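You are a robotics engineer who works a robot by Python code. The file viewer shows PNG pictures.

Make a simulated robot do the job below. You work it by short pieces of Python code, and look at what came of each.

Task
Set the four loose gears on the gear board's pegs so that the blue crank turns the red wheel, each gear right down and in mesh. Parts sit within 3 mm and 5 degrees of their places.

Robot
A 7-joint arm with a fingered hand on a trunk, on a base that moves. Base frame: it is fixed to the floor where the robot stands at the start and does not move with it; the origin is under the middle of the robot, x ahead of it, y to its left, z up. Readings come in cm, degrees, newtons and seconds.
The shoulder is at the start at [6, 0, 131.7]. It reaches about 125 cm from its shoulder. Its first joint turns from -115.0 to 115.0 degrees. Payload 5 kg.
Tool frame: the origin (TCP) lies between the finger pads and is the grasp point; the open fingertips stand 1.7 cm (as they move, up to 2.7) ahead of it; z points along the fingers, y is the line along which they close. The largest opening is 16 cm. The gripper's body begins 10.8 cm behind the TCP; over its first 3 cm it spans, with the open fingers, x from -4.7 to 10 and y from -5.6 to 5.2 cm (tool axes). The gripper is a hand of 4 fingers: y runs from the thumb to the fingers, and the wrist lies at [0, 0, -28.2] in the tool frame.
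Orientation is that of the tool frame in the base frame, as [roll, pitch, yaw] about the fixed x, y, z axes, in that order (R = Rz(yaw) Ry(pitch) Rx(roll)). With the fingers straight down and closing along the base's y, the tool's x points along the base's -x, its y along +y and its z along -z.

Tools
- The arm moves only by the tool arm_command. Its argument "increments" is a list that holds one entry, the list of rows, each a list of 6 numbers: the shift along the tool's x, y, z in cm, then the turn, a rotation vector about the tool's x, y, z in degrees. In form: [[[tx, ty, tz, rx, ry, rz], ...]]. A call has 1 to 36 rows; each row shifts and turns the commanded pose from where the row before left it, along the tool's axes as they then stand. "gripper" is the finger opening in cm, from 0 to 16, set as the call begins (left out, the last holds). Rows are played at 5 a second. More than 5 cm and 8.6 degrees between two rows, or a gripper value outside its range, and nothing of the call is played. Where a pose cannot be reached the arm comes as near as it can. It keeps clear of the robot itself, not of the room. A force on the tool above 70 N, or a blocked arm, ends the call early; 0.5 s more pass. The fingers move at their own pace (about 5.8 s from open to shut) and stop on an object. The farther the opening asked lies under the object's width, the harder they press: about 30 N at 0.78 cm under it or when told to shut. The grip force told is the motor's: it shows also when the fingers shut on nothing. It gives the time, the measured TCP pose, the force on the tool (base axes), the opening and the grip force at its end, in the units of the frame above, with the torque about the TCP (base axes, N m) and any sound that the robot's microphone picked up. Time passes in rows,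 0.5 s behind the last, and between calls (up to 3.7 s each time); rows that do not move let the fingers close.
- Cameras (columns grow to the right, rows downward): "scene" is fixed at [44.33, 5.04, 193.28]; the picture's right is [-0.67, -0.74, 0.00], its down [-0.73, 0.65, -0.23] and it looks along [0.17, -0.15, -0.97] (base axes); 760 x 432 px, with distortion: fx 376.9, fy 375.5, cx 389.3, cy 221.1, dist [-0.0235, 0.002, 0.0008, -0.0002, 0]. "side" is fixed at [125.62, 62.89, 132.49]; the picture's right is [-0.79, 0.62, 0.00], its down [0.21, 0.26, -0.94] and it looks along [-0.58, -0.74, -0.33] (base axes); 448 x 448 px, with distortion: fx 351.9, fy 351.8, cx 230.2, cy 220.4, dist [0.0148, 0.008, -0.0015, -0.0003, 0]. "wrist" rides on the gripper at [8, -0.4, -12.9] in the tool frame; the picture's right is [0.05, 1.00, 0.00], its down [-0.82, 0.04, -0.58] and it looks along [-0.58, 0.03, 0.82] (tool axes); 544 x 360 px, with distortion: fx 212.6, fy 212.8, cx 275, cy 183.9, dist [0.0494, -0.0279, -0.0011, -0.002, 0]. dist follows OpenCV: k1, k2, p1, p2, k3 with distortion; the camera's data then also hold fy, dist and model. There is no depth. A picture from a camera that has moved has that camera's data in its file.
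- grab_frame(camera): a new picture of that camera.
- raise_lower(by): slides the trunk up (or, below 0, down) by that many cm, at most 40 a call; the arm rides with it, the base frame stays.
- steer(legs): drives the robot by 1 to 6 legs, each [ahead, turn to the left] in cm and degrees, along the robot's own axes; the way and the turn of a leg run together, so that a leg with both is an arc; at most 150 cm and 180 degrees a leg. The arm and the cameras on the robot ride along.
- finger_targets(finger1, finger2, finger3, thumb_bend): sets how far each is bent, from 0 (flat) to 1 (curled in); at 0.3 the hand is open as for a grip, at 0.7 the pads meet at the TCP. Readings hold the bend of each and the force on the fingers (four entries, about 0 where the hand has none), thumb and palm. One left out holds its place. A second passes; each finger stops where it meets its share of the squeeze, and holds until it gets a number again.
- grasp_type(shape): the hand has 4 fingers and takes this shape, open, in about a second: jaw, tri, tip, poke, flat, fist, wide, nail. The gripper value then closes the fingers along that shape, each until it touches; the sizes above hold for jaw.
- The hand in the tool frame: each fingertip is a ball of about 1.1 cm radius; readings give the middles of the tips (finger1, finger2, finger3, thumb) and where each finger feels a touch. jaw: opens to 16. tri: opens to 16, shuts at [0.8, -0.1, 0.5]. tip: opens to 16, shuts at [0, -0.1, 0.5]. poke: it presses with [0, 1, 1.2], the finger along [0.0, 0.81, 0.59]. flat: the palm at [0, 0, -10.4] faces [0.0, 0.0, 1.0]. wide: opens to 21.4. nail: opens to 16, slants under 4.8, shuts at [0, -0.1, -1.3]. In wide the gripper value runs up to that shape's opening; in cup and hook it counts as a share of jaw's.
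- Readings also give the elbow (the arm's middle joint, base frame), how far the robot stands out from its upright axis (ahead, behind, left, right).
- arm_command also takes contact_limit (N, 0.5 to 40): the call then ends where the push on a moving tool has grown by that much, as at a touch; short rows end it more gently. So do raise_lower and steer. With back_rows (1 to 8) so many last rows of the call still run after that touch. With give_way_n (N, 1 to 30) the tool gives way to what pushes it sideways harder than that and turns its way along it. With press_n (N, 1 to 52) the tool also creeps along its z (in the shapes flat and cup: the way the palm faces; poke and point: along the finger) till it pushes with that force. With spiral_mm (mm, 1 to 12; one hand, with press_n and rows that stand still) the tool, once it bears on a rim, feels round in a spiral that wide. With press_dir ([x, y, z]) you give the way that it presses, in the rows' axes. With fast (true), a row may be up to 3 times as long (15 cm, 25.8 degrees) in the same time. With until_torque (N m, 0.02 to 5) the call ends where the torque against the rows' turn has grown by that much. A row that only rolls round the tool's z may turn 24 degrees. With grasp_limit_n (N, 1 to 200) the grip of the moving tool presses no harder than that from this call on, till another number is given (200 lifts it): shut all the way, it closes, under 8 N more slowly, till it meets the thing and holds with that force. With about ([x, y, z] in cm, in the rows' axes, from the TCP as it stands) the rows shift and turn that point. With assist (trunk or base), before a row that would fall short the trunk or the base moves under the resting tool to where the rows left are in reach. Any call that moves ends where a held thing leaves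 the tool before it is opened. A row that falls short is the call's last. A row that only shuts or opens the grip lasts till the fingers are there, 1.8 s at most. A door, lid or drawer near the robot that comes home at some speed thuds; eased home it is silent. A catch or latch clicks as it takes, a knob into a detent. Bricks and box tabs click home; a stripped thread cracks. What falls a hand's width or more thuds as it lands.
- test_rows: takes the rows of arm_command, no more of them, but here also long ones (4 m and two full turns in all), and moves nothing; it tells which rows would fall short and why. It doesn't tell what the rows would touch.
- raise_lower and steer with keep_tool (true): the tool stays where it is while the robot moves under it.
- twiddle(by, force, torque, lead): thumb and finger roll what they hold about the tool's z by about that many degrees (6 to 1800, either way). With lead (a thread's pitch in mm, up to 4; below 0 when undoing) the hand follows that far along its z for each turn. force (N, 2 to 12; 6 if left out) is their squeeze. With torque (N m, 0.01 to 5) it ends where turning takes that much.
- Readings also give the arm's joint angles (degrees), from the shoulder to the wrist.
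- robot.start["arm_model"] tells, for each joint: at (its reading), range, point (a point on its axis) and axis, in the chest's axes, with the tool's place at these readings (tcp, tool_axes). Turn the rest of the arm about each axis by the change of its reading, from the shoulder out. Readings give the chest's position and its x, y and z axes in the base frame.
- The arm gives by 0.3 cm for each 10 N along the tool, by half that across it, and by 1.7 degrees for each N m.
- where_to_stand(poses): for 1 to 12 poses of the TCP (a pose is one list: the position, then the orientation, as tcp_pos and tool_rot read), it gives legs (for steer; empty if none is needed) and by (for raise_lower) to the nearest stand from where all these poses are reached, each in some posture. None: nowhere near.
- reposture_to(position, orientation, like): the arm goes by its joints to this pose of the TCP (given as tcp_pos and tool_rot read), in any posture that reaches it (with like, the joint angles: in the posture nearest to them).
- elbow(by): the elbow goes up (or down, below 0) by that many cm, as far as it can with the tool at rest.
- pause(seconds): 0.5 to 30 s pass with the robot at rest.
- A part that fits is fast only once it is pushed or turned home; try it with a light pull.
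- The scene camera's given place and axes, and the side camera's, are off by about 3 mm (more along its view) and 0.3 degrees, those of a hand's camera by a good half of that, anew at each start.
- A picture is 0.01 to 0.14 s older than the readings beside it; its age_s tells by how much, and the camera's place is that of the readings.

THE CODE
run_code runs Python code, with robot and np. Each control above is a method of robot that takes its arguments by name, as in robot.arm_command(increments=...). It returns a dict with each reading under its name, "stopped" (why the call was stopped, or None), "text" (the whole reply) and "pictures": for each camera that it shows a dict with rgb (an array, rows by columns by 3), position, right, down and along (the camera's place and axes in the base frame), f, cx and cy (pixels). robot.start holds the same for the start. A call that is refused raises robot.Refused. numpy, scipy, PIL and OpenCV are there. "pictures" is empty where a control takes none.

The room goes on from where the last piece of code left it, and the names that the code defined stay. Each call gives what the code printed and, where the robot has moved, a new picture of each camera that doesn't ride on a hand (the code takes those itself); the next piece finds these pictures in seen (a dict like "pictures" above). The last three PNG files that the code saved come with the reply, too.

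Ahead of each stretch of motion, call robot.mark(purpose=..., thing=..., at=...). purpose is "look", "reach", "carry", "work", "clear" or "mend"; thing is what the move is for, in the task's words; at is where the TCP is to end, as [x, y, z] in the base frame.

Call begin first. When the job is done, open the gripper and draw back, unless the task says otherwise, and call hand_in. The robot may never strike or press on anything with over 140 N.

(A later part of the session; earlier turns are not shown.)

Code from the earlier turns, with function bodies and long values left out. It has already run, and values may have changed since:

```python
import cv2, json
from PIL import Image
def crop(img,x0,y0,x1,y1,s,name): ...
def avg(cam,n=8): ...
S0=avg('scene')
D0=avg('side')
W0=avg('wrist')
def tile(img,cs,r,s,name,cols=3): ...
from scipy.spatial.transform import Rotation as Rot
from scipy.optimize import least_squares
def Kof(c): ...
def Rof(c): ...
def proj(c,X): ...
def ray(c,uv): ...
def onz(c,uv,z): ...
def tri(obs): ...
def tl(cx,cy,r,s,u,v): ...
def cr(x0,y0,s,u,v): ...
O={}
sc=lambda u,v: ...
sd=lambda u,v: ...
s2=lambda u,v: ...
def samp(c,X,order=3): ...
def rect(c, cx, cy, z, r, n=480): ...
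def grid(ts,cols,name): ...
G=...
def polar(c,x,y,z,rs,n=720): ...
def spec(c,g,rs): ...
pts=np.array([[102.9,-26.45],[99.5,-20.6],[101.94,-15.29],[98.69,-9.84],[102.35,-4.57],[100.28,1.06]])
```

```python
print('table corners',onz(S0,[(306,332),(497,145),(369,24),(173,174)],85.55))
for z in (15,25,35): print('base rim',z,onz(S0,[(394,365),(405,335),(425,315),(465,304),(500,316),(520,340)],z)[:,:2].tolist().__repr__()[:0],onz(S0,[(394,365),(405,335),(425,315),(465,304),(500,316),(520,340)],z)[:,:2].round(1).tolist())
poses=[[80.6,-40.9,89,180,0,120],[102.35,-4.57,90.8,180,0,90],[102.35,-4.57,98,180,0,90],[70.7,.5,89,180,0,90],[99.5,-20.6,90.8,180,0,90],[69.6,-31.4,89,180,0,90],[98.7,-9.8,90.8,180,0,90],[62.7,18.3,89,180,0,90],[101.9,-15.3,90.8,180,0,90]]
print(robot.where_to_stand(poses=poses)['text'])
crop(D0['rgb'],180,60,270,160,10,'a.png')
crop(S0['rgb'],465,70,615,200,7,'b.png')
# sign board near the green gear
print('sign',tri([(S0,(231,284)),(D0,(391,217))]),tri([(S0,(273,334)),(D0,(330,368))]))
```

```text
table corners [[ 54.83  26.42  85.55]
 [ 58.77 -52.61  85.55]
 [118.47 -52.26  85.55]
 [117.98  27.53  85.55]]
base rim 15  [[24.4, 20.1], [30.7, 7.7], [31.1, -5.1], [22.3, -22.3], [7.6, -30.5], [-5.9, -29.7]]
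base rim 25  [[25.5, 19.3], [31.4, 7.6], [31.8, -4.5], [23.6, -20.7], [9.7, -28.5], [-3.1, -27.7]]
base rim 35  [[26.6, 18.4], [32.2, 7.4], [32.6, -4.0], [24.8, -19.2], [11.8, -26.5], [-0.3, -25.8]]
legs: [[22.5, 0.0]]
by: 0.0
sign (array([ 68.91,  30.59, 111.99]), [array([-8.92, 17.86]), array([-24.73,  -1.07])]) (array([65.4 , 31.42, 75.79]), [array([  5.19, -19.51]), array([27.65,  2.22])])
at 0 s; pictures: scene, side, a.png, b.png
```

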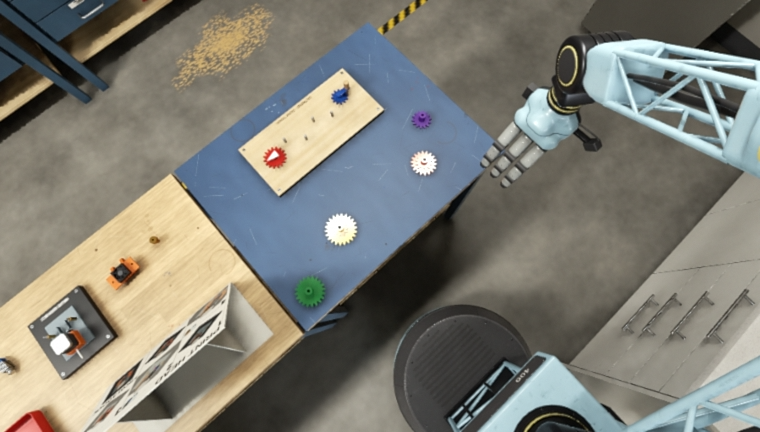

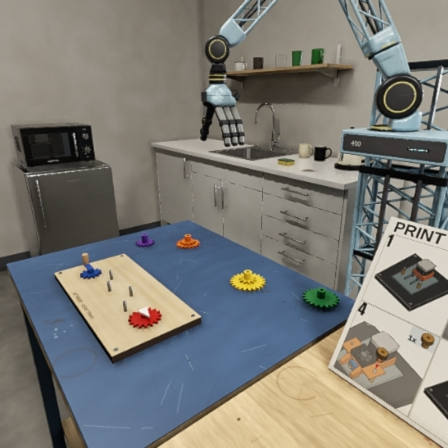

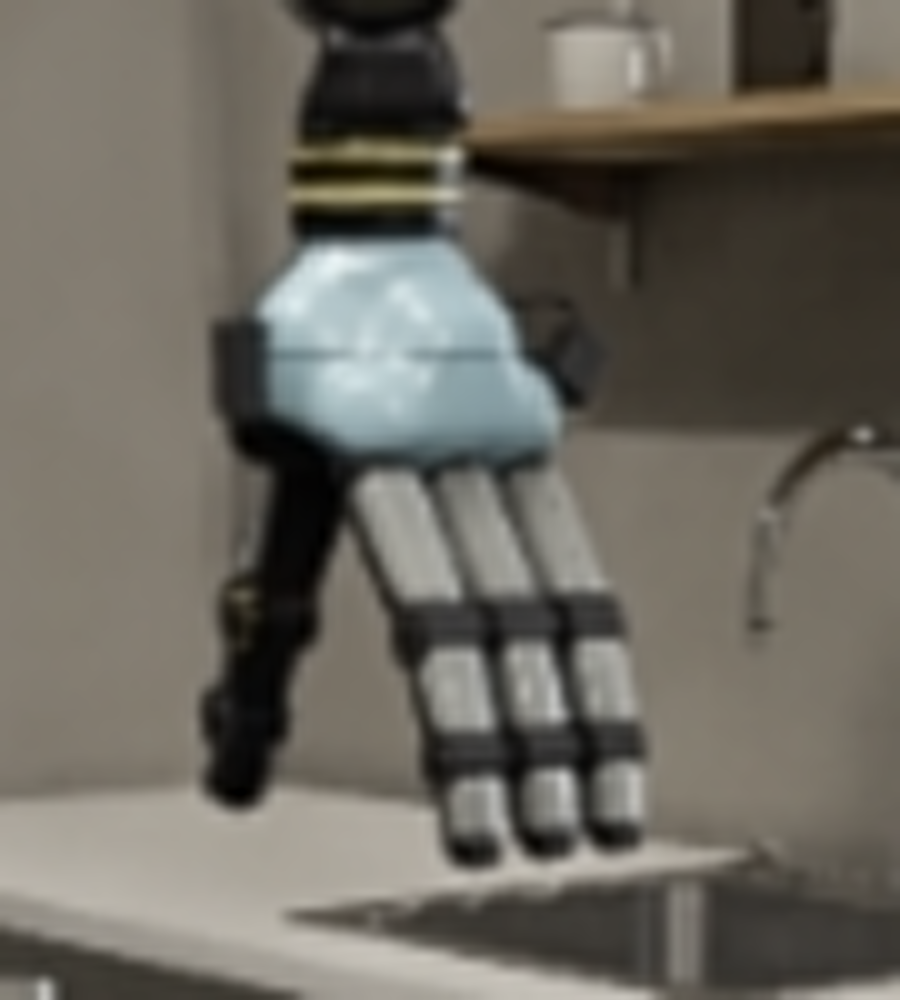

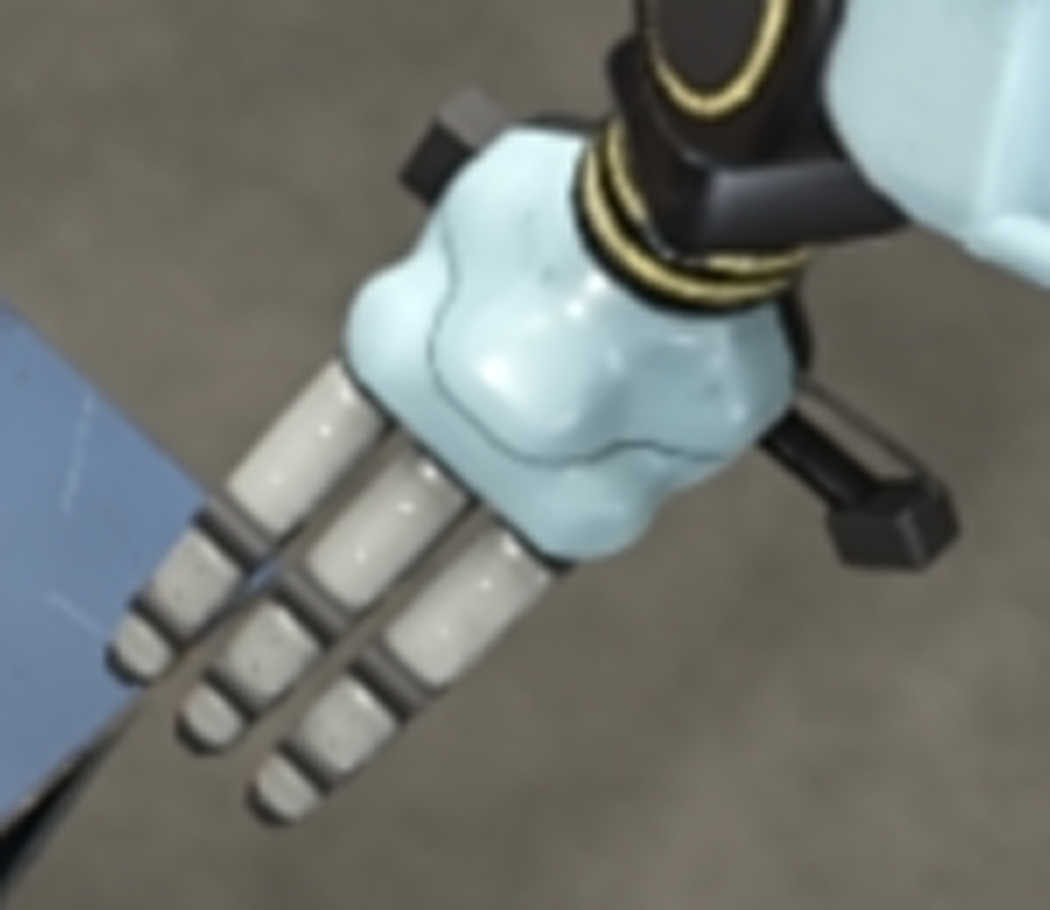

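```python
print('sign',tri([(S0,(245,352)),(D0,(391,217))]),tri([(S0,(231,284)),(D0,(330,368))]),onz(S0,[(273,334)],85.55))
robot.mark(purpose='reach',thing='purple gear',at=[80.6,-40.9,88.9])
r=robot.steer(legs=[[16,0]]);print(r['text'])
W1=avg('wrist')
r=robot.grasp_type(shape='tip');print(r['text'])
last=r
W2=avg('wrist')
Image.fromarray(W2['rgb']).resize((1088,720),Image.BICUBIC).save('a.png')
```

```text
sign (array([ 58.67,  32.05, 110.16]), [array([ 3.94, -8.56]), array([10.26, -0.79])]) (array([79.31, 33.77, 85.76]), [array([ 0.31, -0.89]), array([1.48, 0.27])]) [60.48 33.55 85.55]
time: 1.7
tcp_pos: [65.96, -40.1, 118.03]
tool_rot: [180.0, 0.0, 180.0]
contact_force: [-0.5, 0.2, 0.0]
torque: [-0.02, 0.06, -0.01]
finger_gap: 16.04
grasp_force: 0.0
shape: jaw
bend: [0.3, 0.3, 0.3, 0.3]
finger forces: [0.0, 0.0, 0.0, 0.1, 0.0, 0.0]
fingertips: [[2.98, 9.03, 0.72], [-0.01, 8.93, 0.67], [-2.97, 8.96, 0.76], [0.0, -9.21, 0.4]]
joint angles: [56.0, 24.1, 16.3, 111.8, -9.2, 45.3, -124.6]
elbow: [36.8, -19.49, 175.57]
trunk travel left (down, up): [-67.2, 31.8]
robot x, y, heading: [16.4, 0.2, 0.2]
stands out: [56.6, 31.0, 35.0, 51.0]
chest position: [16.2, -0.03, 131.72]
chest axes: [[1.0, 0.0001, -0.0006], [-0.0001, 1.0, 0.0001], [0.0006, -0.0001, 1.0]]
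time: 2.6
tcp_pos: [65.84, -40.1, 118.06]
tool_rot: [179.9, 0.1, 180.0]
contact_force: [0.2, 0.5, 0.1]
torque: [0.0, -0.01, 0.0]
finger_gap: 16.04
grasp_force: 0.1
shape: tip
bend: [0.04, 0.3, 0.04, 0.25]
finger forces: [0.1, 0.0, 0.0, 0.1, 0.1, 0.0]
fingertips: [[2.95, 12.18, -1.21], [-0.01, 8.93, 0.67], [-2.99, 12.24, -1.2], [0.02, -9.33, 0.39]]
joint angles: [56.0, 24.1, 16.3, 111.8, -9.2, 45.3, -124.6]
elbow: [36.8, -19.49, 175.57]
trunk travel left (down, up): [-67.2, 31.8]
robot x, y, heading: [16.35, 0.2, 0.2]
stands out: [56.5, 31.0, 35.0, 51.0]
chest position: [16.07, 0.03, 131.76]
chest axes: [[1.0, 0.0001, 0.0], [-0.0001, 1.0, 0.0001], [0.0, -0.0001, 1.0]]
at 3 s; pictures: scene, side, a.png
```

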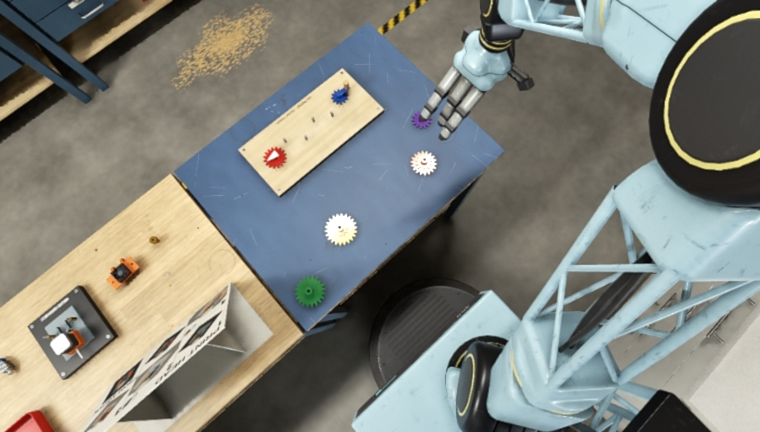

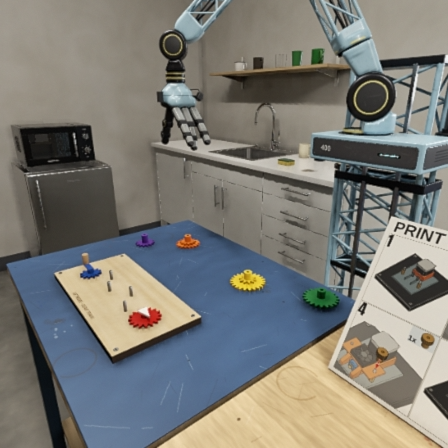

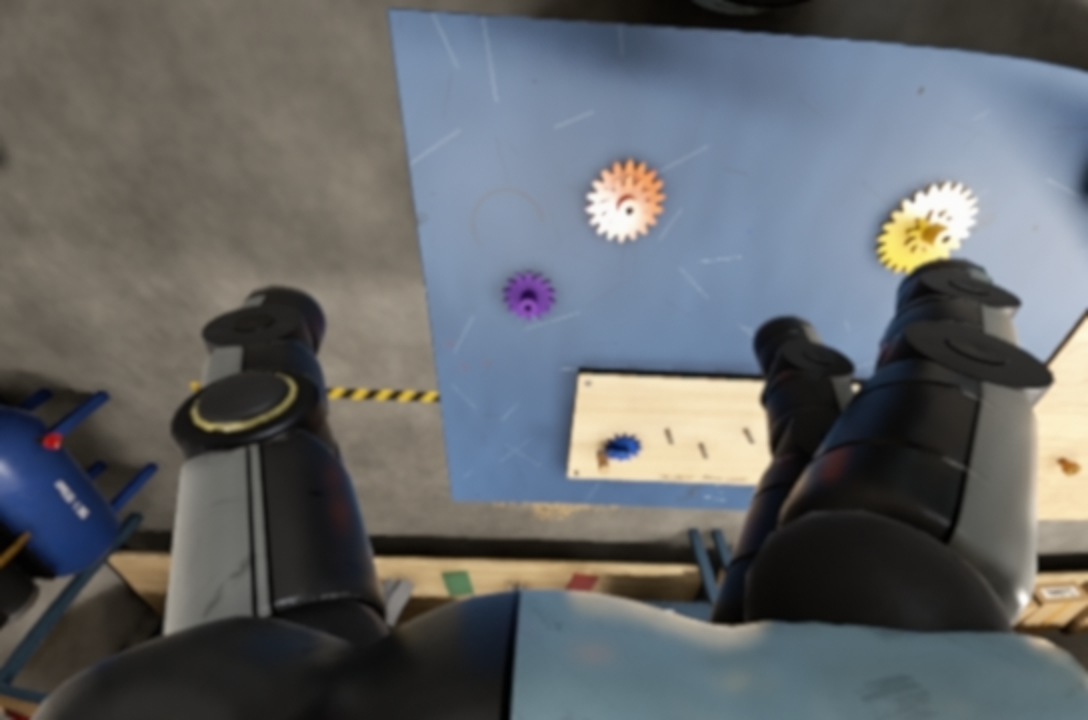

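```python
from scipy.spatial.transform import Slerp
from scipy.interpolate import CubicSpline
def RR(e): return Rot.from_euler('xyz',e,degrees=True)
def down(yaw): return RR([180,0,yaw])
def pose(r=None):
    r=r or last; return np.array(r['tcp_pos'],float),RR(r['tool_rot'])
def torows(ps,Rs):
    rows=[]
    for i in range(1,len(ps)):
        rows.append(list(Rs[i-1].inv().apply(ps[i]-ps[i-1]))+list((Rs[i-1].inv()*Rs[i]).as_rotvec(degrees=True)))
    return [[float(round(v,4)) for v in r] for r in rows]
def path(p1,R1,via=(),n=None,vmax=3.5,wmax=7.0,start=None):
    p0,R0=start or pose(); p1=np.array(p1,float)
    C=np.array([p0,*via,p1],float)
    from math import comb
    u=np.linspace(0,1,400);m=len(C)-1
    B=sum(comb(m,k)*np.outer((1-u)**(m-k)*u**k,C[k]) for k in range(m+1))
    s=np.r_[0,np.cumsum(np.linalg.norm(np.diff(B,axis=0),axis=1))];L=s[-1]
    ang=np.degrees((R0.inv()*R1).magnitude())
    if n is None: n=int(max(2,np.ceil(1.4*L/vmax),np.ceil(1.4*ang/wmax)))
    t=(np.arange(n)+.5)/n; v=np.minimum(1,np.minimum(t,1-t)/.28); f=np.r_[0,np.cumsum(v)];f/=f[-1]
    ps=np.stack([np.interp(f*L,s,B[:,i]) for i in range(3)],1) if L>1e-6 else np.tile(p0,(n+1,1))
    Rs=Slerp([0,1],Rot.concatenate([R0,R1]))(np.clip(f,0,1))
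    return torows(ps,Rs)
KEYS=['time','tcp_pos','tool_rot','contact_force','torque','finger_gap','grasp_force','finger forces','fingertips','joint angles','stopped']
def run(rows,full=False,**kw):
    global last
    r=robot.arm_command(increments=[rows],**kw); last=r
    if full: print(r['text'])
    else: print({k:r.get(k) for k in KEYS})
    return r
def show(W,name='a.png',s=2.5): Image.fromarray(cv2.resize(W['rgb'],None,fx=s,fy=s,interpolation=cv2.INTER_CUBIC)).save(name)
def wshot(n=10):
    W=avg('wrist',n);W['tcp'],W['R']=pose();return W
rows=path([80.6,-40.93,94.0],down(105),via=[[80.6,-40.93,108]],n=20)
print(robot.test_rows(increments=[rows])['text'])
r=run(rows,full=True,gripper=4.6)
W3=wshot();show(W3)
print(proj(W3,[[80.62,-40.93,88.96],[80.62,-40.93,86.17]])*2.5)
```

```text
every row is in reach
fingertips at the last pose, as now bent (base frame): [[91.6, -35.0, 95.3], [89.2, -38.7, 93.3], [93.1, -40.8, 95.3], [71.6, -43.4, 93.6]]
time: 7.0
tcp_pos: [80.62, -41.0, 94.0]
tool_rot: [-179.8, 0.0, 105.2]
contact_force: [-0.1, -0.3, 1.2]
torque: [0.0, 0.01, -0.01]
finger_gap: 4.7
grasp_force: 0.0
shape: tip
bend: [0.01, 0.59, 0.01, 0.58]
finger forces: [0.1, 0.0, 0.1, 0.1, 0.1, 0.0]
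fingertips: [[3.02, 12.49, -1.49], [0.03, 3.22, 0.62], [-3.0, 12.52, -1.52], [-0.01, -3.62, 0.45]]
joint angles: [32.8, 53.1, -3.2, 93.6, 4.6, 33.6, -53.8]
elbow: [57.87, -23.11, 158.31]
joints allow a turn about the tool's z of: [270.0, -170.0]
trunk travel left (down, up): [-67.2, 31.8]
robot x, y, heading: [16.35, 0.2, 0.2]
stands out: [78.9, 31.0, 35.0, 47.8]
chest position: [16.1, 0.02, 131.76]
chest axes: [[1.0, 0.0, -0.0002], [0.0, 1.0, 0.0001], [0.0002, -0.0001, 1.0]]
[[689.93 356.47]
 [689.87 327.43]]
at 7 s; pictures: scene, side, a.png
```

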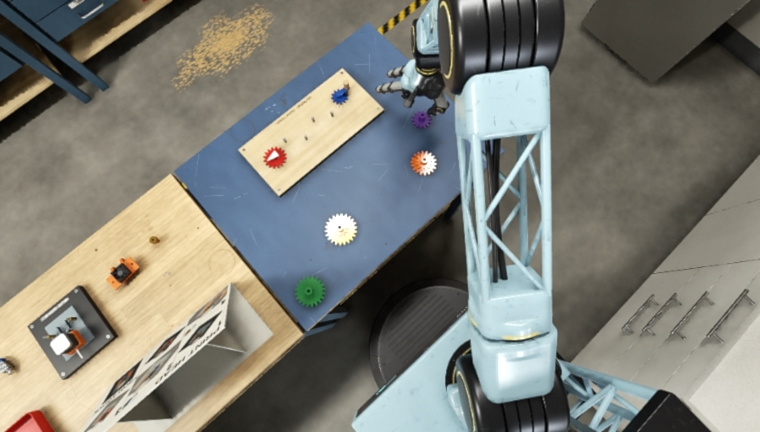

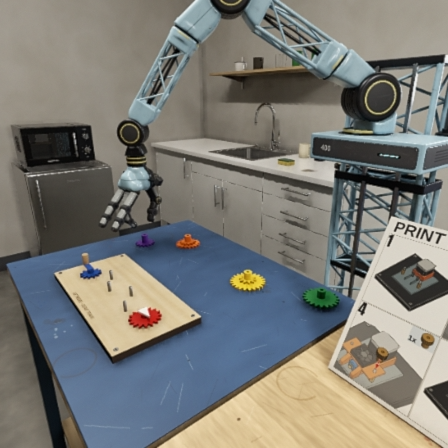

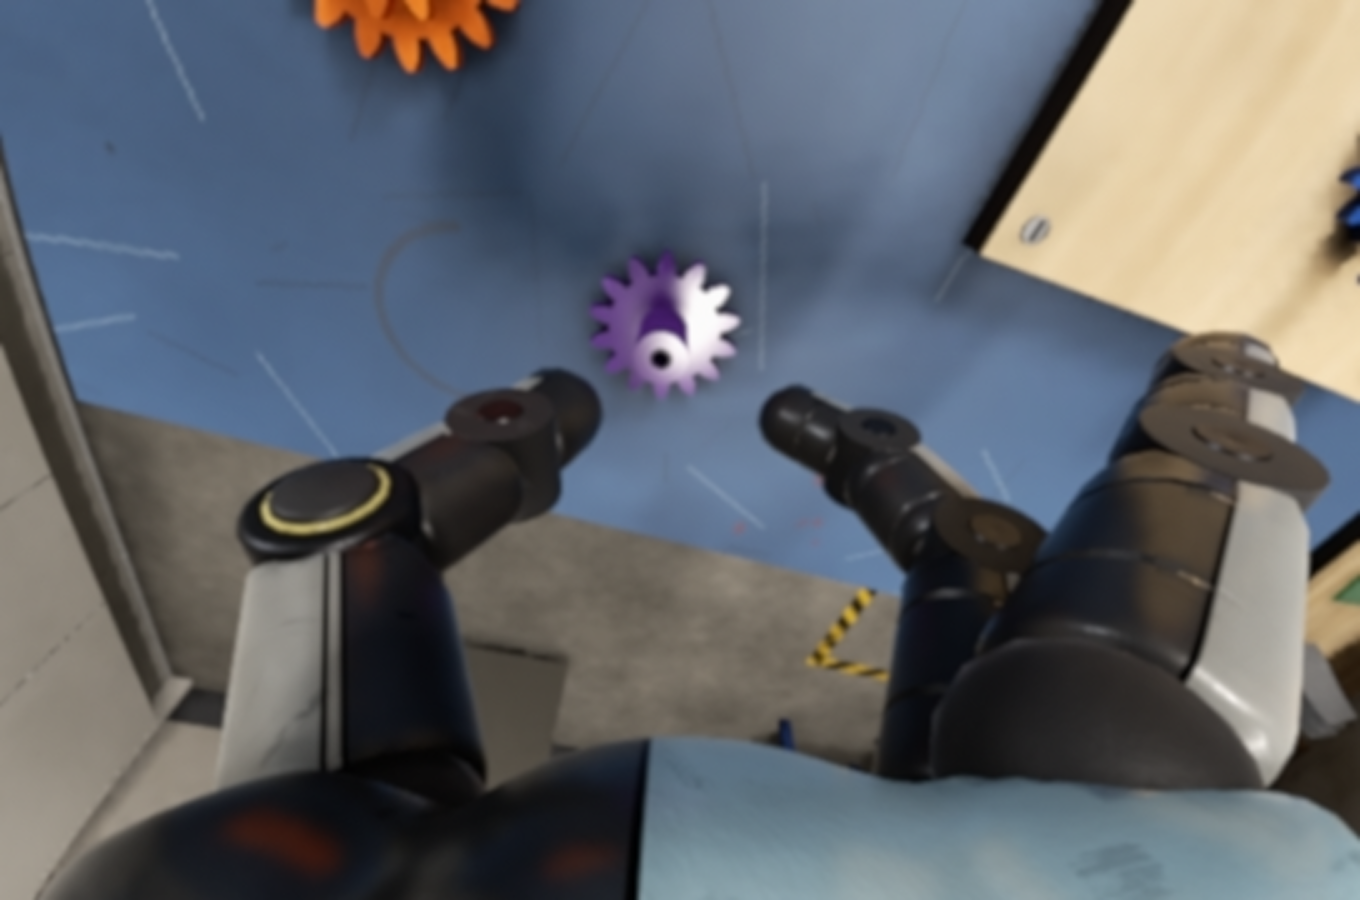

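```python
def blob(c,uv,r=3,dark=True,it=4):
    g=c['rgb'].astype(np.float32).mean(2);u,v=uv
    for _ in range(it):
        t=np.arange(-r,r+.01,.25);U,V=np.meshgrid(u+t,v+t);m=(U-u)**2+(V-v)**2<=r*r
        a=cv2.remap(g,U.astype(np.float32),V.astype(np.float32),cv2.INTER_CUBIC)
        if dark:a=-a
        lo=np.percentile(a[m],30);hi=a[m].max();w=np.clip(a-(lo+.4*(hi-lo)),0,None)*m
        u=(w*U).sum()/w.sum();v=(w*V).sum()/w.sum()
    return np.array([u,v])
w0=lambda u,v:cr(240,145,8,u,v); w2=lambda u,v:cr(0,0,2,u,v); w25=lambda u,v:cr(0,0,2.5,u,v)
WO={}
WO['purple']=[(W0,blob(W0,w0(180,504),2)),(W2,blob(W2,w2(527,308),2)),(W3,blob(W3,w25(661,358),6))]
WO['orange']=[(W0,blob(W0,w0(507,241),2)),(W2,blob(W2,w2(629,210),3))]
WO['s2']=[(W0,blob(W0,w0(387,709),2.5)),(W2,blob(W2,w2(588,383),3)),(W3,w25(1035,230))]
WO['s1']=[(W0,blob(W0,w0(351,978),1.5)),(W2,blob(W2,w2(576,472),2))]
for k,o in WO.items(): print(k,tri(o),[x[1] for x in o])
def tool2base(W,p): return W['tcp']+W['R'].apply(p)
def overlay(W,curves,box,s,name=None,col=(0,255,0)):
    x0,y0,x1,y1=box
    im=cv2.resize(W['rgb'][y0:y1,x0:x1],None,fx=s,fy=s,interpolation=cv2.INTER_CUBIC).copy()
    for X in curves:
        uv=(proj(W,X)-[x0,y0]+.5)*s-.5
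        cv2.polylines(im,[np.round(uv*16).astype(np.int32)],True,col,1,cv2.LINE_AA,4)
    if name: Image.fromarray(im).save(name)
    return im
th_=np.linspace(0,2*np.pi,90)
def circ(c,r,n=(0,0,1)):
    n=np.array(n,float);n/=np.linalg.norm(n);a=np.cross(n,[.3,.9,.1]);a/=np.linalg.norm(a);b=np.cross(n,a)
    return np.array(c)+r*(np.outer(np.cos(th_),a)+np.outer(np.sin(th_),b))
cs=[]
for t in last['fingertips']:
    p=tool2base(W3,t);cs.append(circ(p,1.1,p-W3['position']))
X,_=tri(WO['purple']);cs+=[circ(X,1.0),circ(X-[0,0,2.8],3.2)]
overlay(W3,cs,(190,80,360,200),8,'a.png');
print(W3['R'].inv().apply(W3['position']-W3['tcp']),W3['R'].inv().apply(Rof(W3)).round(4).tolist())
```

```text
purple (array([ 79.81, -41.95,  88.03]), [array([ 0.72, -0.  ]), array([-0.17, -0.7 ]), array([0.93, 2.16])]) [array([261.97, 207.75]), array([263.5 , 153.62]), array([263.66, 143.3 ])]
orange (array([ 69.03, -32.31,  87.8 ]), [array([0.57, 0.08]), array([-0.7 , -0.08])]) [array([303.04, 174.82]), array([314.3 , 104.96])]
s2 (array([ 91.46, -33.85,  86.16]), [array([ 0.72, -0.08]), array([-0.11, -0.53]), array([0.5 , 2.86])]) [array([287.94, 233.26]), array([293.57, 191.27]), array([413.7,  91.7])]
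s1 (array([105.5 , -34.39,  89.34]), [array([0.22, 0.03]), array([-0.25, -0.04])]) [array([283.63, 269.58]), array([287.71, 235.98])]
[  8.07  -0.47 -12.82] [[0.0516, 0.9987, -0.0003], [-0.8165, 0.0421, -0.5757], [-0.575, 0.03, 0.8176]]
at 7 s; pictures: a.png
```

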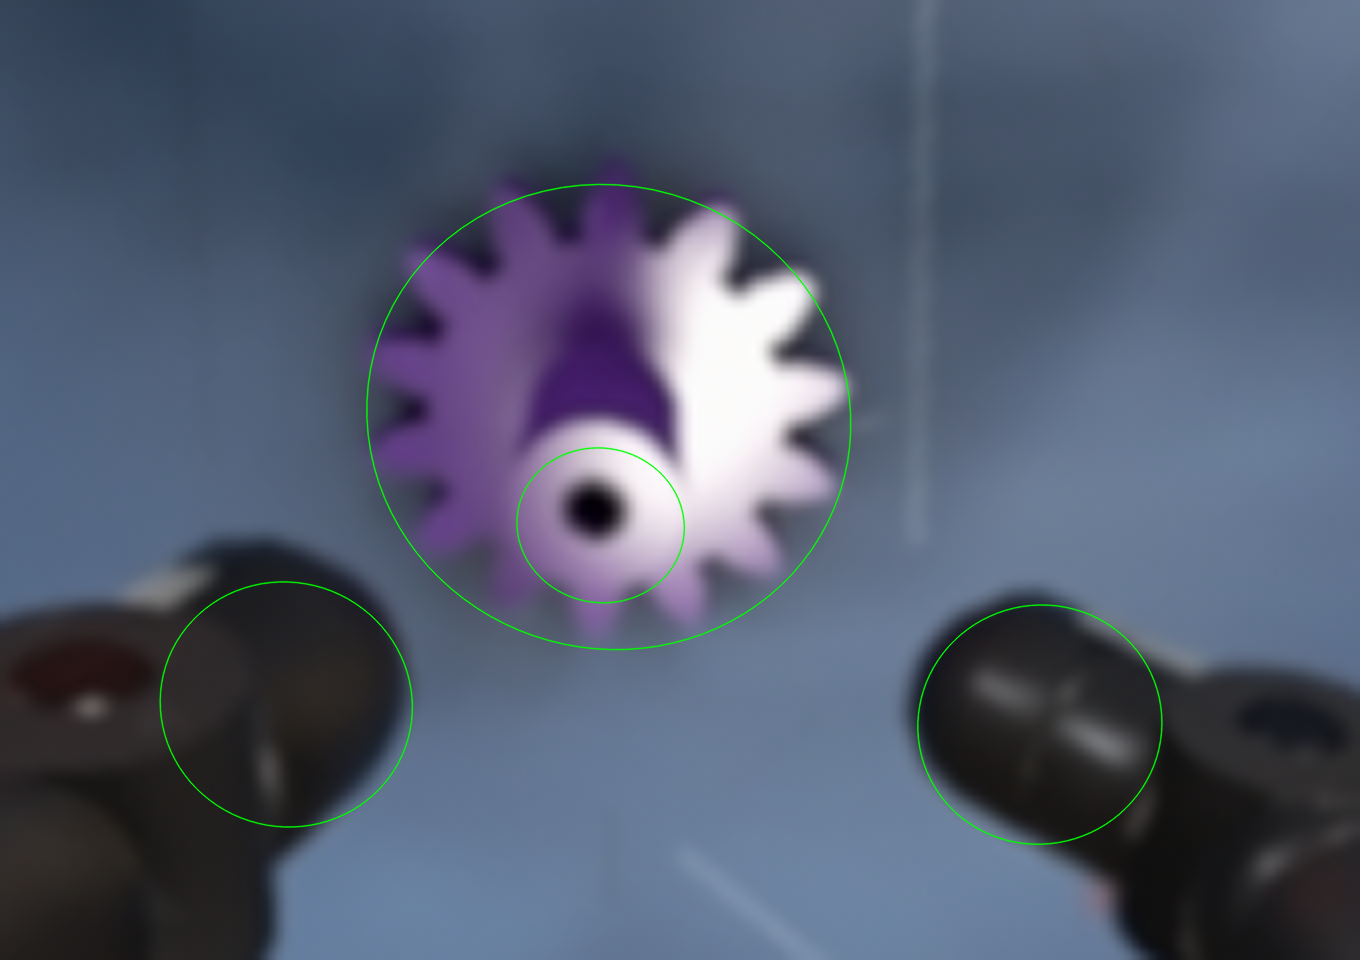

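```python
CAMS={'S':S0,'D':D0,'W0':W0,'W2':W2,'W3':W3}
OBS=[] # (point,cam,uv,sigma)
for k in ['purple','orange','yellow','green','s1','s2','s3','s4','knob']:
    sg=.25 if k in G else .4
    OBS+= [(k,'S',O[k][0],sg),(k,'D',O[k][1],sg)]
for k,o in WO.items():
    for (c,uv),n in zip(o,['W0','W2','W3']): OBS.append((k,n,uv,.3))
OBS+=[('yellow','W2',blob(W2,w2(944,238),2),.5)]
# board corners (top face) and table corners
OBS+=[('c2','S',sc(659,238),.5),('c2','D',s2(655,99),.5),('c2','W0',w0(351,671),.5),('c2','W2',w2(579,373),.6),('c2','W3',w25(980,256),.6)]
OBS+=[('c1','S',sc(489,70),.5),('c1','D',sd(54,212),.5),('c1','W0',w0(318,995),.5),('c1','W2',w2(567,478),.6)]
OBS+=[('t1','W0',w2(416,211),.7),('t1','W2',w2(389,10),.7),('t1','S',np.array([504,151.]),1.),('t1','D',sd(597,0),1.)]
GROUPS=[['purple','orange','yellow','green'],['s1','s2','s3','s4'],['c1','c2']]
def adj(c,d):
    c2=dict(c);R=Rof(c);c2['position']=c['position']+d[:3]@R
    R2=Rot.from_rotvec(d[3:6],degrees=True).as_matrix()@R
    c2['right'],c2['down'],c2['along']=R2;return c2
EXTRA=[]
def BA(verbose=True):
    global PT,DC,DM
    names=sorted({o[0] for o in OBS});cn=list(CAMS)
    X0=[]
    for n in names:
        ob=[(CAMS[o[1]],o[2]) for o in OBS if o[0]==n]
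        X0.append(tri(ob)[0] if len(ob)>1 else onz(*ob[0],87))
    def unpack(x):
        return x[:6],dict(zip(cn,x[6:6+6*len(cn)].reshape(-1,6))),dict(zip(names,x[6+6*len(cn):].reshape(-1,3)))
    def res(x,rep=False):
        m,dc,P_=unpack(x);out=[m/[.17,.17,.3,.18,.18,.18]];cs={}
        for n in cn:
            if n[0]=='W':
                out.append(dc[n]/([.1,.1,.1,.1,.1,.1] if n=='W0' else [.04,.04,.04,.07,.07,.07]));cs[n]=adj(CAMS[n],m+dc[n])
            else: out.append(dc[n]/[.3,.3,.6,.3,.3,.3]);cs[n]=adj(CAMS[n],dc[n])
        for n in cn:
            ob=[o for o in OBS if o[1]==n]
            if not ob: continue
            e=proj(cs[n],[P_[o[0]] for o in ob])-np.array([o[2] for o in ob])
            out.append((e/np.array([o[3] for o in ob])[:,None]).ravel())
            if rep: print(n,dc[n],' '.join(f'{o[0]}({a:.1f},{b:.1f})' for o,(a,b) in zip(ob,e)))
        for g in GROUPS:
            z=np.array([P_[k][2] for k in g if k in P_]);out.append((z-z.mean())/.01)
        for f in EXTRA: out.append(np.atleast_1d(f(P_,m)))
        return np.concatenate(out)
    s=least_squares(res,np.r_[np.zeros(6+6*len(cn)),np.ravel(X0)],loss='soft_l1',f_scale=2.5)
    DM,DC,PT=unpack(s.x);sg=np.sqrt(np.diag(np.linalg.pinv(s.jac.T@s.jac)));sm,_,sp=unpack(sg)
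    if verbose:
        res(s.x,True);print('mount',DM,sm)
        for n in names: print(n,PT[n],sp[n])
BA()
```

```text
S [ 0.19  0.06  0.09  0.14 -0.29 -0.32] purple(0.1,0.1) orange(-0.0,-0.0) yellow(0.0,0.0) green(-0.0,-0.0) s1(0.1,-0.2) s2(0.1,0.1) s3(0.1,-0.0) s4(-0.2,-0.1) knob(-0.0,-0.0) c2(-0.4,-0.3) c1(0.1,0.2) t1(-0.2,-0.3)
D [ 0.06  0.08  0.09  0.17 -0.15 -0.13] purple(0.1,-0.0) orange(0.0,-0.1) yellow(-0.1,0.1) green(0.0,-0.0) s1(-0.3,0.1) s2(0.3,-0.2) s3(0.0,0.1) s4(0.0,-0.1) knob(0.0,0.0) c2(-0.1,0.4) c1(-0.1,-0.0) t1(-0.6,0.4)
W0 [ 0.07  0.09  0.02  0.02 -0.08  0.02] purple(-0.1,0.1) orange(0.1,0.0) s2(-0.0,0.1) s1(-0.0,-1.9) c2(0.4,1.5) c1(0.1,0.4) t1(-0.2,0.2)
W2 [-0.01 -0.01 -0.01 -0.02  0.01  0.  ] purple(-0.1,-0.1) orange(-0.1,-0.0) s2(0.0,-0.2) s1(0.1,0.3) yellow(0.1,-0.1) c2(-0.4,0.3) c1(-0.2,-0.2) t1(0.2,-0.3)
W3 [ 0.   -0.    0.01  0.   -0.    0.  ] purple(0.1,-0.0) s2(0.1,0.1) c2(-0.7,-0.3)
mount [ 0.15  0.05 -0.04 -0.03 -0.18  0.1 ] [0.11 0.13 0.18 0.12 0.14 0.14]
c1 [110.04 -34.88  86.47] [0.18 0.16 0.25]
c2 [ 89.9  -34.91  86.47] [0.13 0.1  0.25]
green [62.23 18.13 88.2 ] [0.17 0.22 0.23]
knob [102.34 -30.52  91.44] [0.16 0.17 0.26]
orange [ 68.87 -32.02  88.2 ] [0.09 0.1  0.23]
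purple [ 79.87 -41.65  88.2 ] [0.09 0.09 0.23]
s1 [108.68 -33.51  86.65] [0.17 0.13 0.23]
s2 [ 91.18 -33.57  86.64] [0.12 0.1  0.23]
s3 [91.12  5.88 86.65] [0.17 0.2  0.23]
s4 [108.48   5.91  86.65] [0.19 0.2  0.23]
t1 [ 55.14 -53.7   84.41] [0.11 0.17 0.42]
yellow [70.11  0.13 88.2 ] [0.13 0.17 0.23]
at 7 s; pictures: none, as the robot has not moved
```

```python
def Wc(W): return adj(W,DM)
h=onz(Wc(W3),WO['purple'][2][1],88.12);print(h)
R=down(105);p=h-R.apply([0,-.1,0]);p[2]=87.7
r=run(path(p,R,via=[[p[0],p[1],92]],n=7),gripper=3.4,contact_limit=8)
W4=wshot();
cs=[]
for t in last['fingertips']:
    q=tool2base(W4,t);cs.append(circ(q,1.1,q-W4['position']))
cs+=[circ(h,1.0),circ(h-[0,0,2.8],3.2)]
overlay(Wc(W4),cs,(190,100,360,220),8,'a.png');show(W4,'b.png')
```

```text
[ 79.86 -41.7   88.12]
{'time': 10.1, 'tcp_pos': [79.87, -41.77, 87.53], 'tool_rot': [179.9, 0.2, 104.8], 'contact_force': [0.6, -0.4, -0.5], 'torque': [-0.02, 0.0, 0.02], 'finger_gap': 3.35, 'grasp_force': 0.1, 'finger forces': [0.0, 0.1, 0.1, 0.1, 0.0, 0.0], 'fingertips': [[3.02, 12.49, -1.49], [0.01, 2.72, 0.55], [-3.0, 12.52, -1.52], [0.04, -2.98, 0.43]], 'joint angles': [33.9, 58.8, -2.7, 92.2, 4.6, 28.8, -54.1], 'stopped': None}
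at 10 s; pictures: scene, side, a.png, b.png
```

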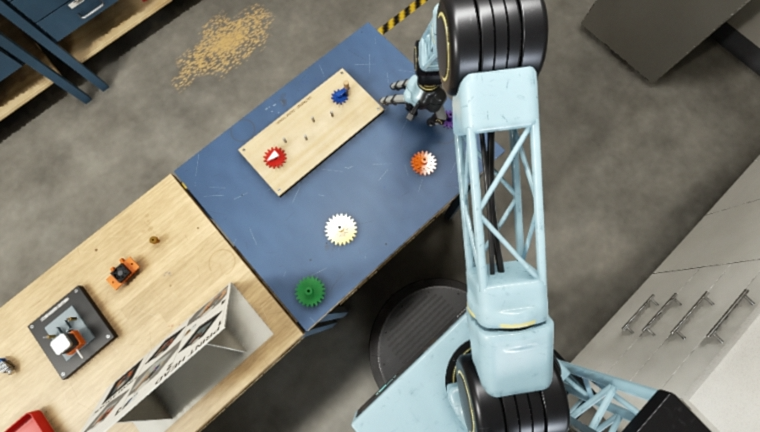

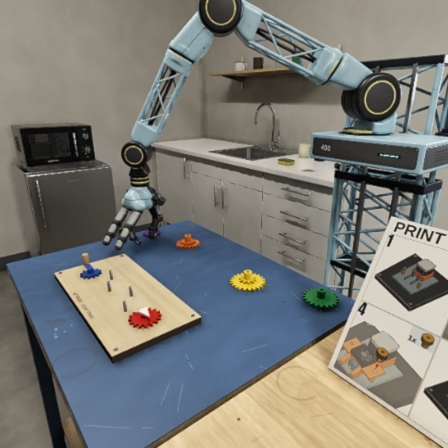

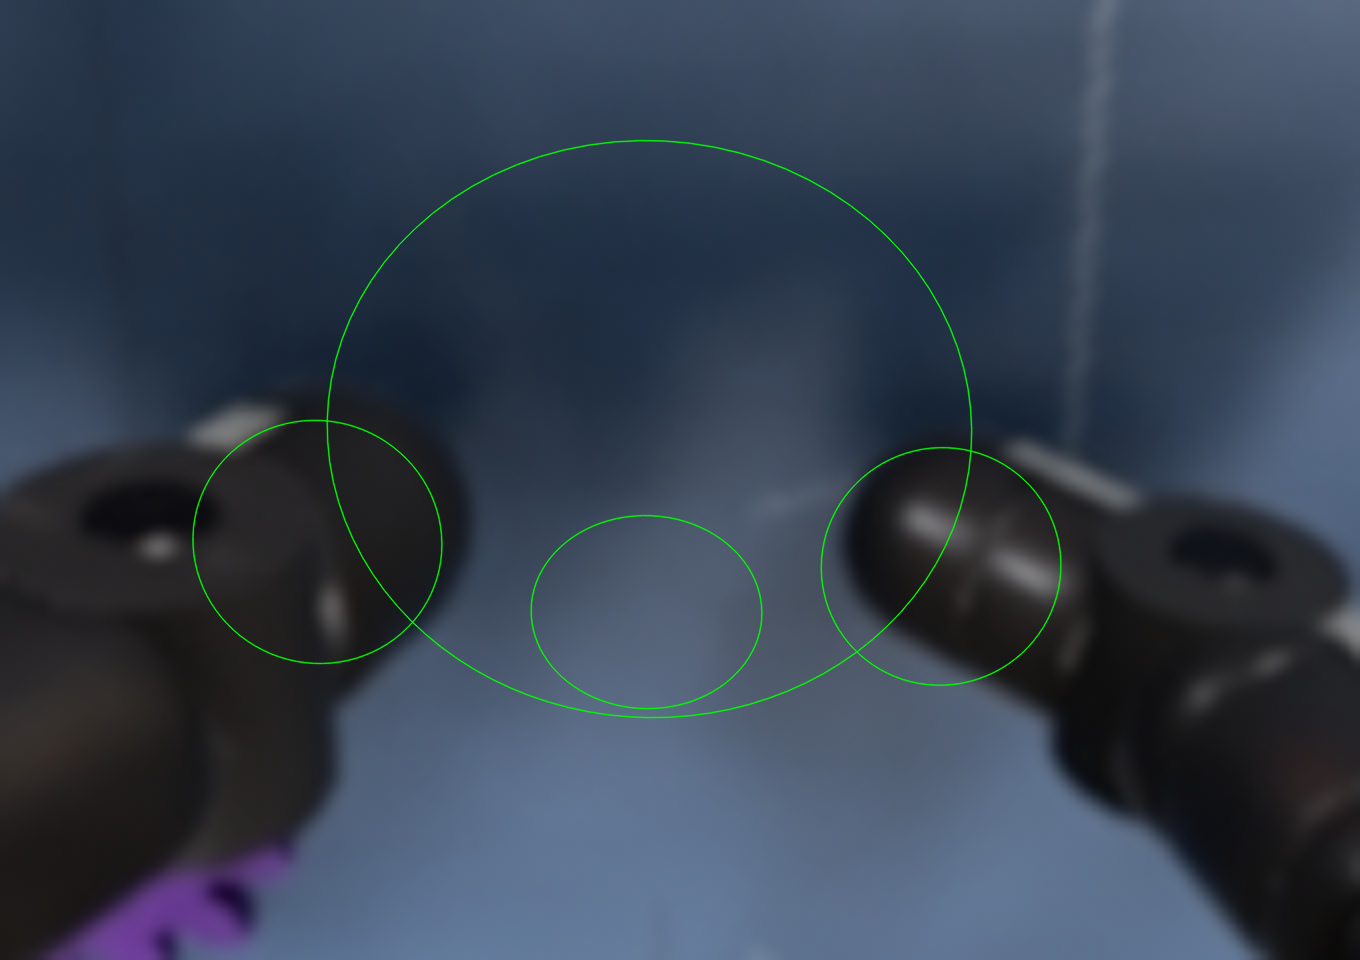

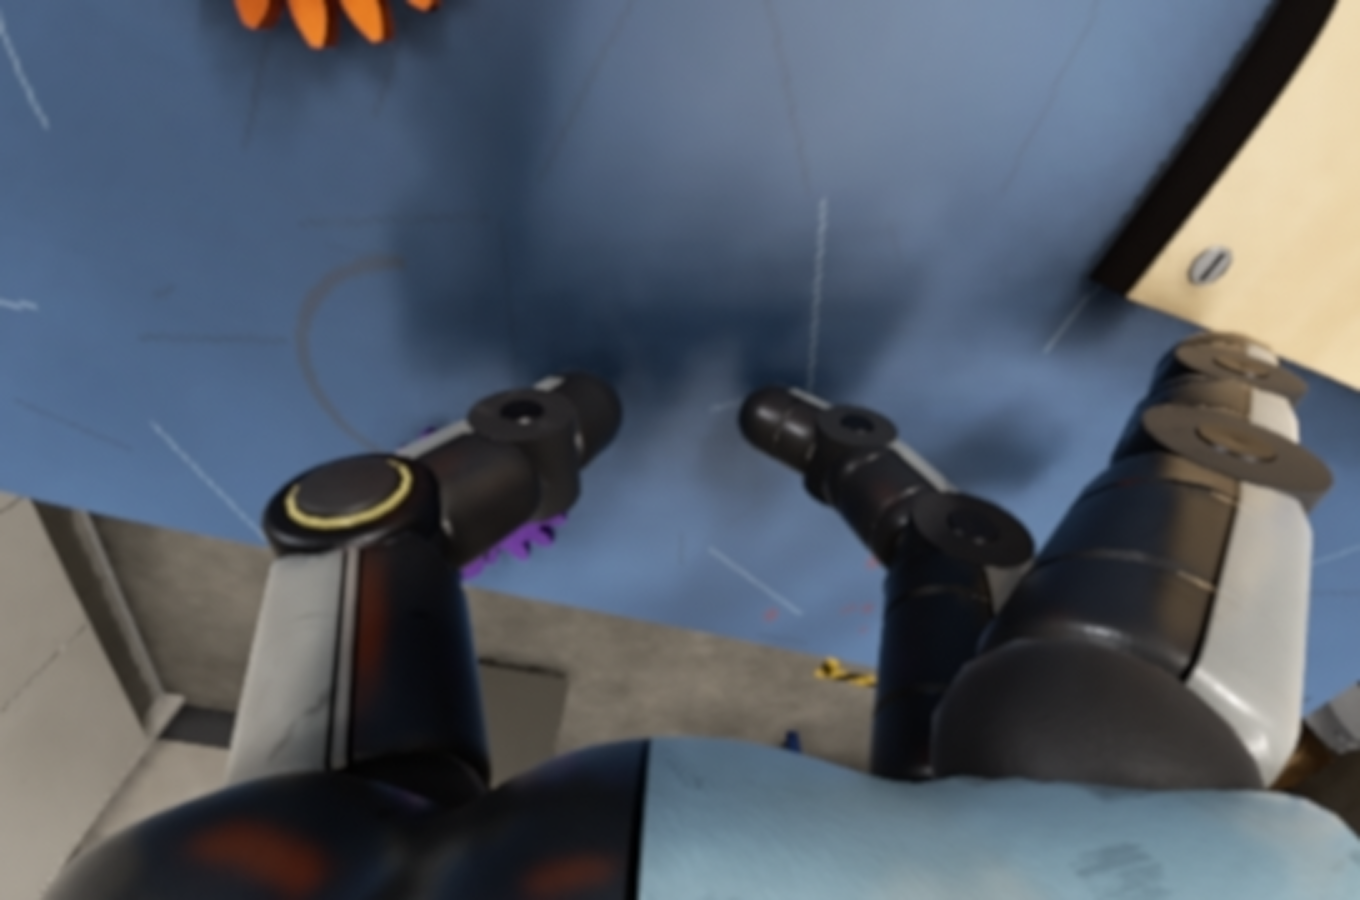

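```python
print(last['text'])
CAMS['W4']=W4
OBS+=[('s2','W4',w25(1210,265),.4),('c2','W4',w25(1126,297),.6)]
for n,a,b in [('k1',(765,182),(824,198)),('k2',(202,120),(47,128)),('k3',(177,257),(37,306)),('k4',(258,354),(152,423)),('k5',(688,467),(709,548)),('k6',(764,528),(802,614)),('k7',(936,301),(1045,353)),('k8',(738,528),(770,614))]:
    OBS+=[(n,'W3',w25(*a),.5),(n,'W4',w25(*b),.5)]
OBS+=[('k1','W2',w2(579,313),.6),('k2','W2',w2(555,128),.6),('k3','W2',w2(496,101),.6),('k4','W2',w2(461,129),.6),('k5','W2',w2(473,316),.6),('k6','W2',w2(455,351),.6)]
GROUPS.append(['k%d'%i for i in range(1,9)]+['t1'])
BA()
S1=avg('scene');D1=avg('side')
crop(S1['rgb'],375,70,475,150,12,'a.png');crop(D1['rgb'],90,180,210,270,10,'b.png')
```

```text
time: 10.1
tcp_pos: [79.87, -41.77, 87.53]
tool_rot: [179.9, 0.2, 104.8]
contact_force: [0.6, -0.4, -0.5]
torque: [-0.02, 0.0, 0.02]
finger_gap: 3.35
grasp_force: 0.1
shape: tip
bend: [0.01, 0.62, 0.01, 0.61]
finger forces: [0.0, 0.1, 0.1, 0.1, 0.0, 0.0]
fingertips: [[3.02, 12.49, -1.49], [0.01, 2.72, 0.55], [-3.0, 12.52, -1.52], [0.04, -2.98, 0.43]]
joint angles: [33.9, 58.8, -2.7, 92.2, 4.6, 28.8, -54.1]
elbow: [59.23, -25.5, 154.24]
joints allow a turn about the tool's z of: [270.0, -160.0]
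trunk travel left (down, up): [-67.2, 31.8]
robot x, y, heading: [16.35, 0.2, 0.2]
stands out: [78.3, 31.0, 35.0, 48.4]
chest position: [16.08, 0.02, 131.76]
chest axes: [[1.0, 0.0001, -0.0001], [-0.0001, 1.0, 0.0002], [0.0001, -0.0002, 1.0]]
S [ 0.21  0.04  0.19  0.12 -0.3  -0.3 ] purple(0.0,0.2) orange(-0.0,-0.0) yellow(0.1,-0.0) green(-0.0,-0.0) s1(0.1,-0.2) s2(0.2,0.1) s3(0.0,-0.0) s4(-0.2,-0.1) knob(0.0,0.0) c2(-0.5,-0.2) c1(0.1,0.2) t1(-0.0,-0.5)
D [ 0.05  0.06  0.23  0.16 -0.13 -0.13] purple(0.1,0.0) orange(-0.0,-0.0) yellow(-0.1,0.1) green(0.0,-0.0) s1(-0.3,0.0) s2(0.3,-0.2) s3(0.0,0.1) s4(0.0,-0.1) knob(-0.0,-0.0) c2(-0.1,0.3) c1(-0.0,-0.1) t1(-0.5,-0.3)
W0 [ 0.08  0.1   0.03  0.03 -0.1   0.04] purple(-0.0,0.1) orange(0.1,0.0) s2(-0.0,0.1) s1(-0.0,-1.9) c2(0.5,1.5) c1(0.1,0.5) t1(-0.2,0.6)
W2 [-0.01 -0.01 -0.02 -0.01 -0.    0.04] purple(0.1,-0.1) orange(-0.0,-0.0) s2(0.1,-0.2) s1(0.1,0.3) yellow(0.2,-0.0) c2(-0.2,0.4) c1(-0.1,-0.1) t1(0.3,-0.5) k1(0.9,-0.7) k2(-0.7,-0.3) k3(-0.1,0.3) k4(-0.7,0.5) k5(-0.2,0.0) k6(-0.3,0.4)
W3 [ 0.03 -0.01  0.   -0.02 -0.03 -0.07] purple(0.1,0.1) s2(0.1,0.1) c2(-0.4,-0.4) k1(-0.0,0.0) k2(0.2,0.0) k3(0.1,-0.2) k4(-0.4,-0.4) k5(-0.1,-0.1) k6(0.1,-0.2) k7(0.1,0.4) k8(0.1,-0.1)
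W4 [-0.03  0.    0.01  0.    0.05  0.03] s2(-0.1,-0.0) c2(-0.2,0.1) k1(0.1,0.1) k2(-0.1,-0.2) k3(-0.2,0.2) k4(0.2,0.1) k5(0.1,0.0) k6(-0.1,-0.0) k7(-0.1,-0.3) k8(-0.1,0.1)
mount [ 0.12  0.08 -0.01 -0.04 -0.16  0.12] [0.1  0.13 0.17 0.11 0.13 0.13]
c1 [110.   -34.89  86.53] [0.17 0.15 0.23]
c2 [ 89.9  -34.91  86.53] [0.12 0.09 0.23]
green [62.24 18.03 88.23] [0.17 0.21 0.22]
k1 [ 81.87 -35.3   84.77] [0.09 0.08 0.21]
k2 [ 62.74 -39.73  84.77] [0.09 0.09 0.21]
k3 [ 61.04 -45.1   84.77] [0.09 0.09 0.21]
k4 [ 63.49 -48.55  84.77] [0.09 0.09 0.21]
k5 [ 83.2  -48.43  84.77] [0.09 0.09 0.21]
k6 [ 88.55 -51.05  84.77] [0.11 0.1  0.21]
k7 [ 90.39 -37.17  84.77] [0.11 0.09 0.21]
k8 [ 87.18 -51.52  84.77] [0.11 0.11 0.21]
knob [102.32 -30.54  91.48] [0.15 0.17 0.24]
orange [ 68.9  -32.06  88.23] [0.09 0.09 0.22]
purple [ 79.88 -41.66  88.23] [0.08 0.08 0.22]
s1 [108.65 -33.53  86.69] [0.16 0.13 0.21]
s2 [ 91.17 -33.59  86.69] [0.11 0.09 0.21]
s3 [91.1   5.81 86.69] [0.16 0.19 0.21]
s4 [108.44   5.85  86.69] [0.18 0.19 0.21]
t1 [ 55.18 -53.63  84.77] [0.11 0.12 0.21]
yellow [70.12  0.05 88.23] [0.13 0.16 0.22]
at 10 s; pictures: a.png, b.png
```

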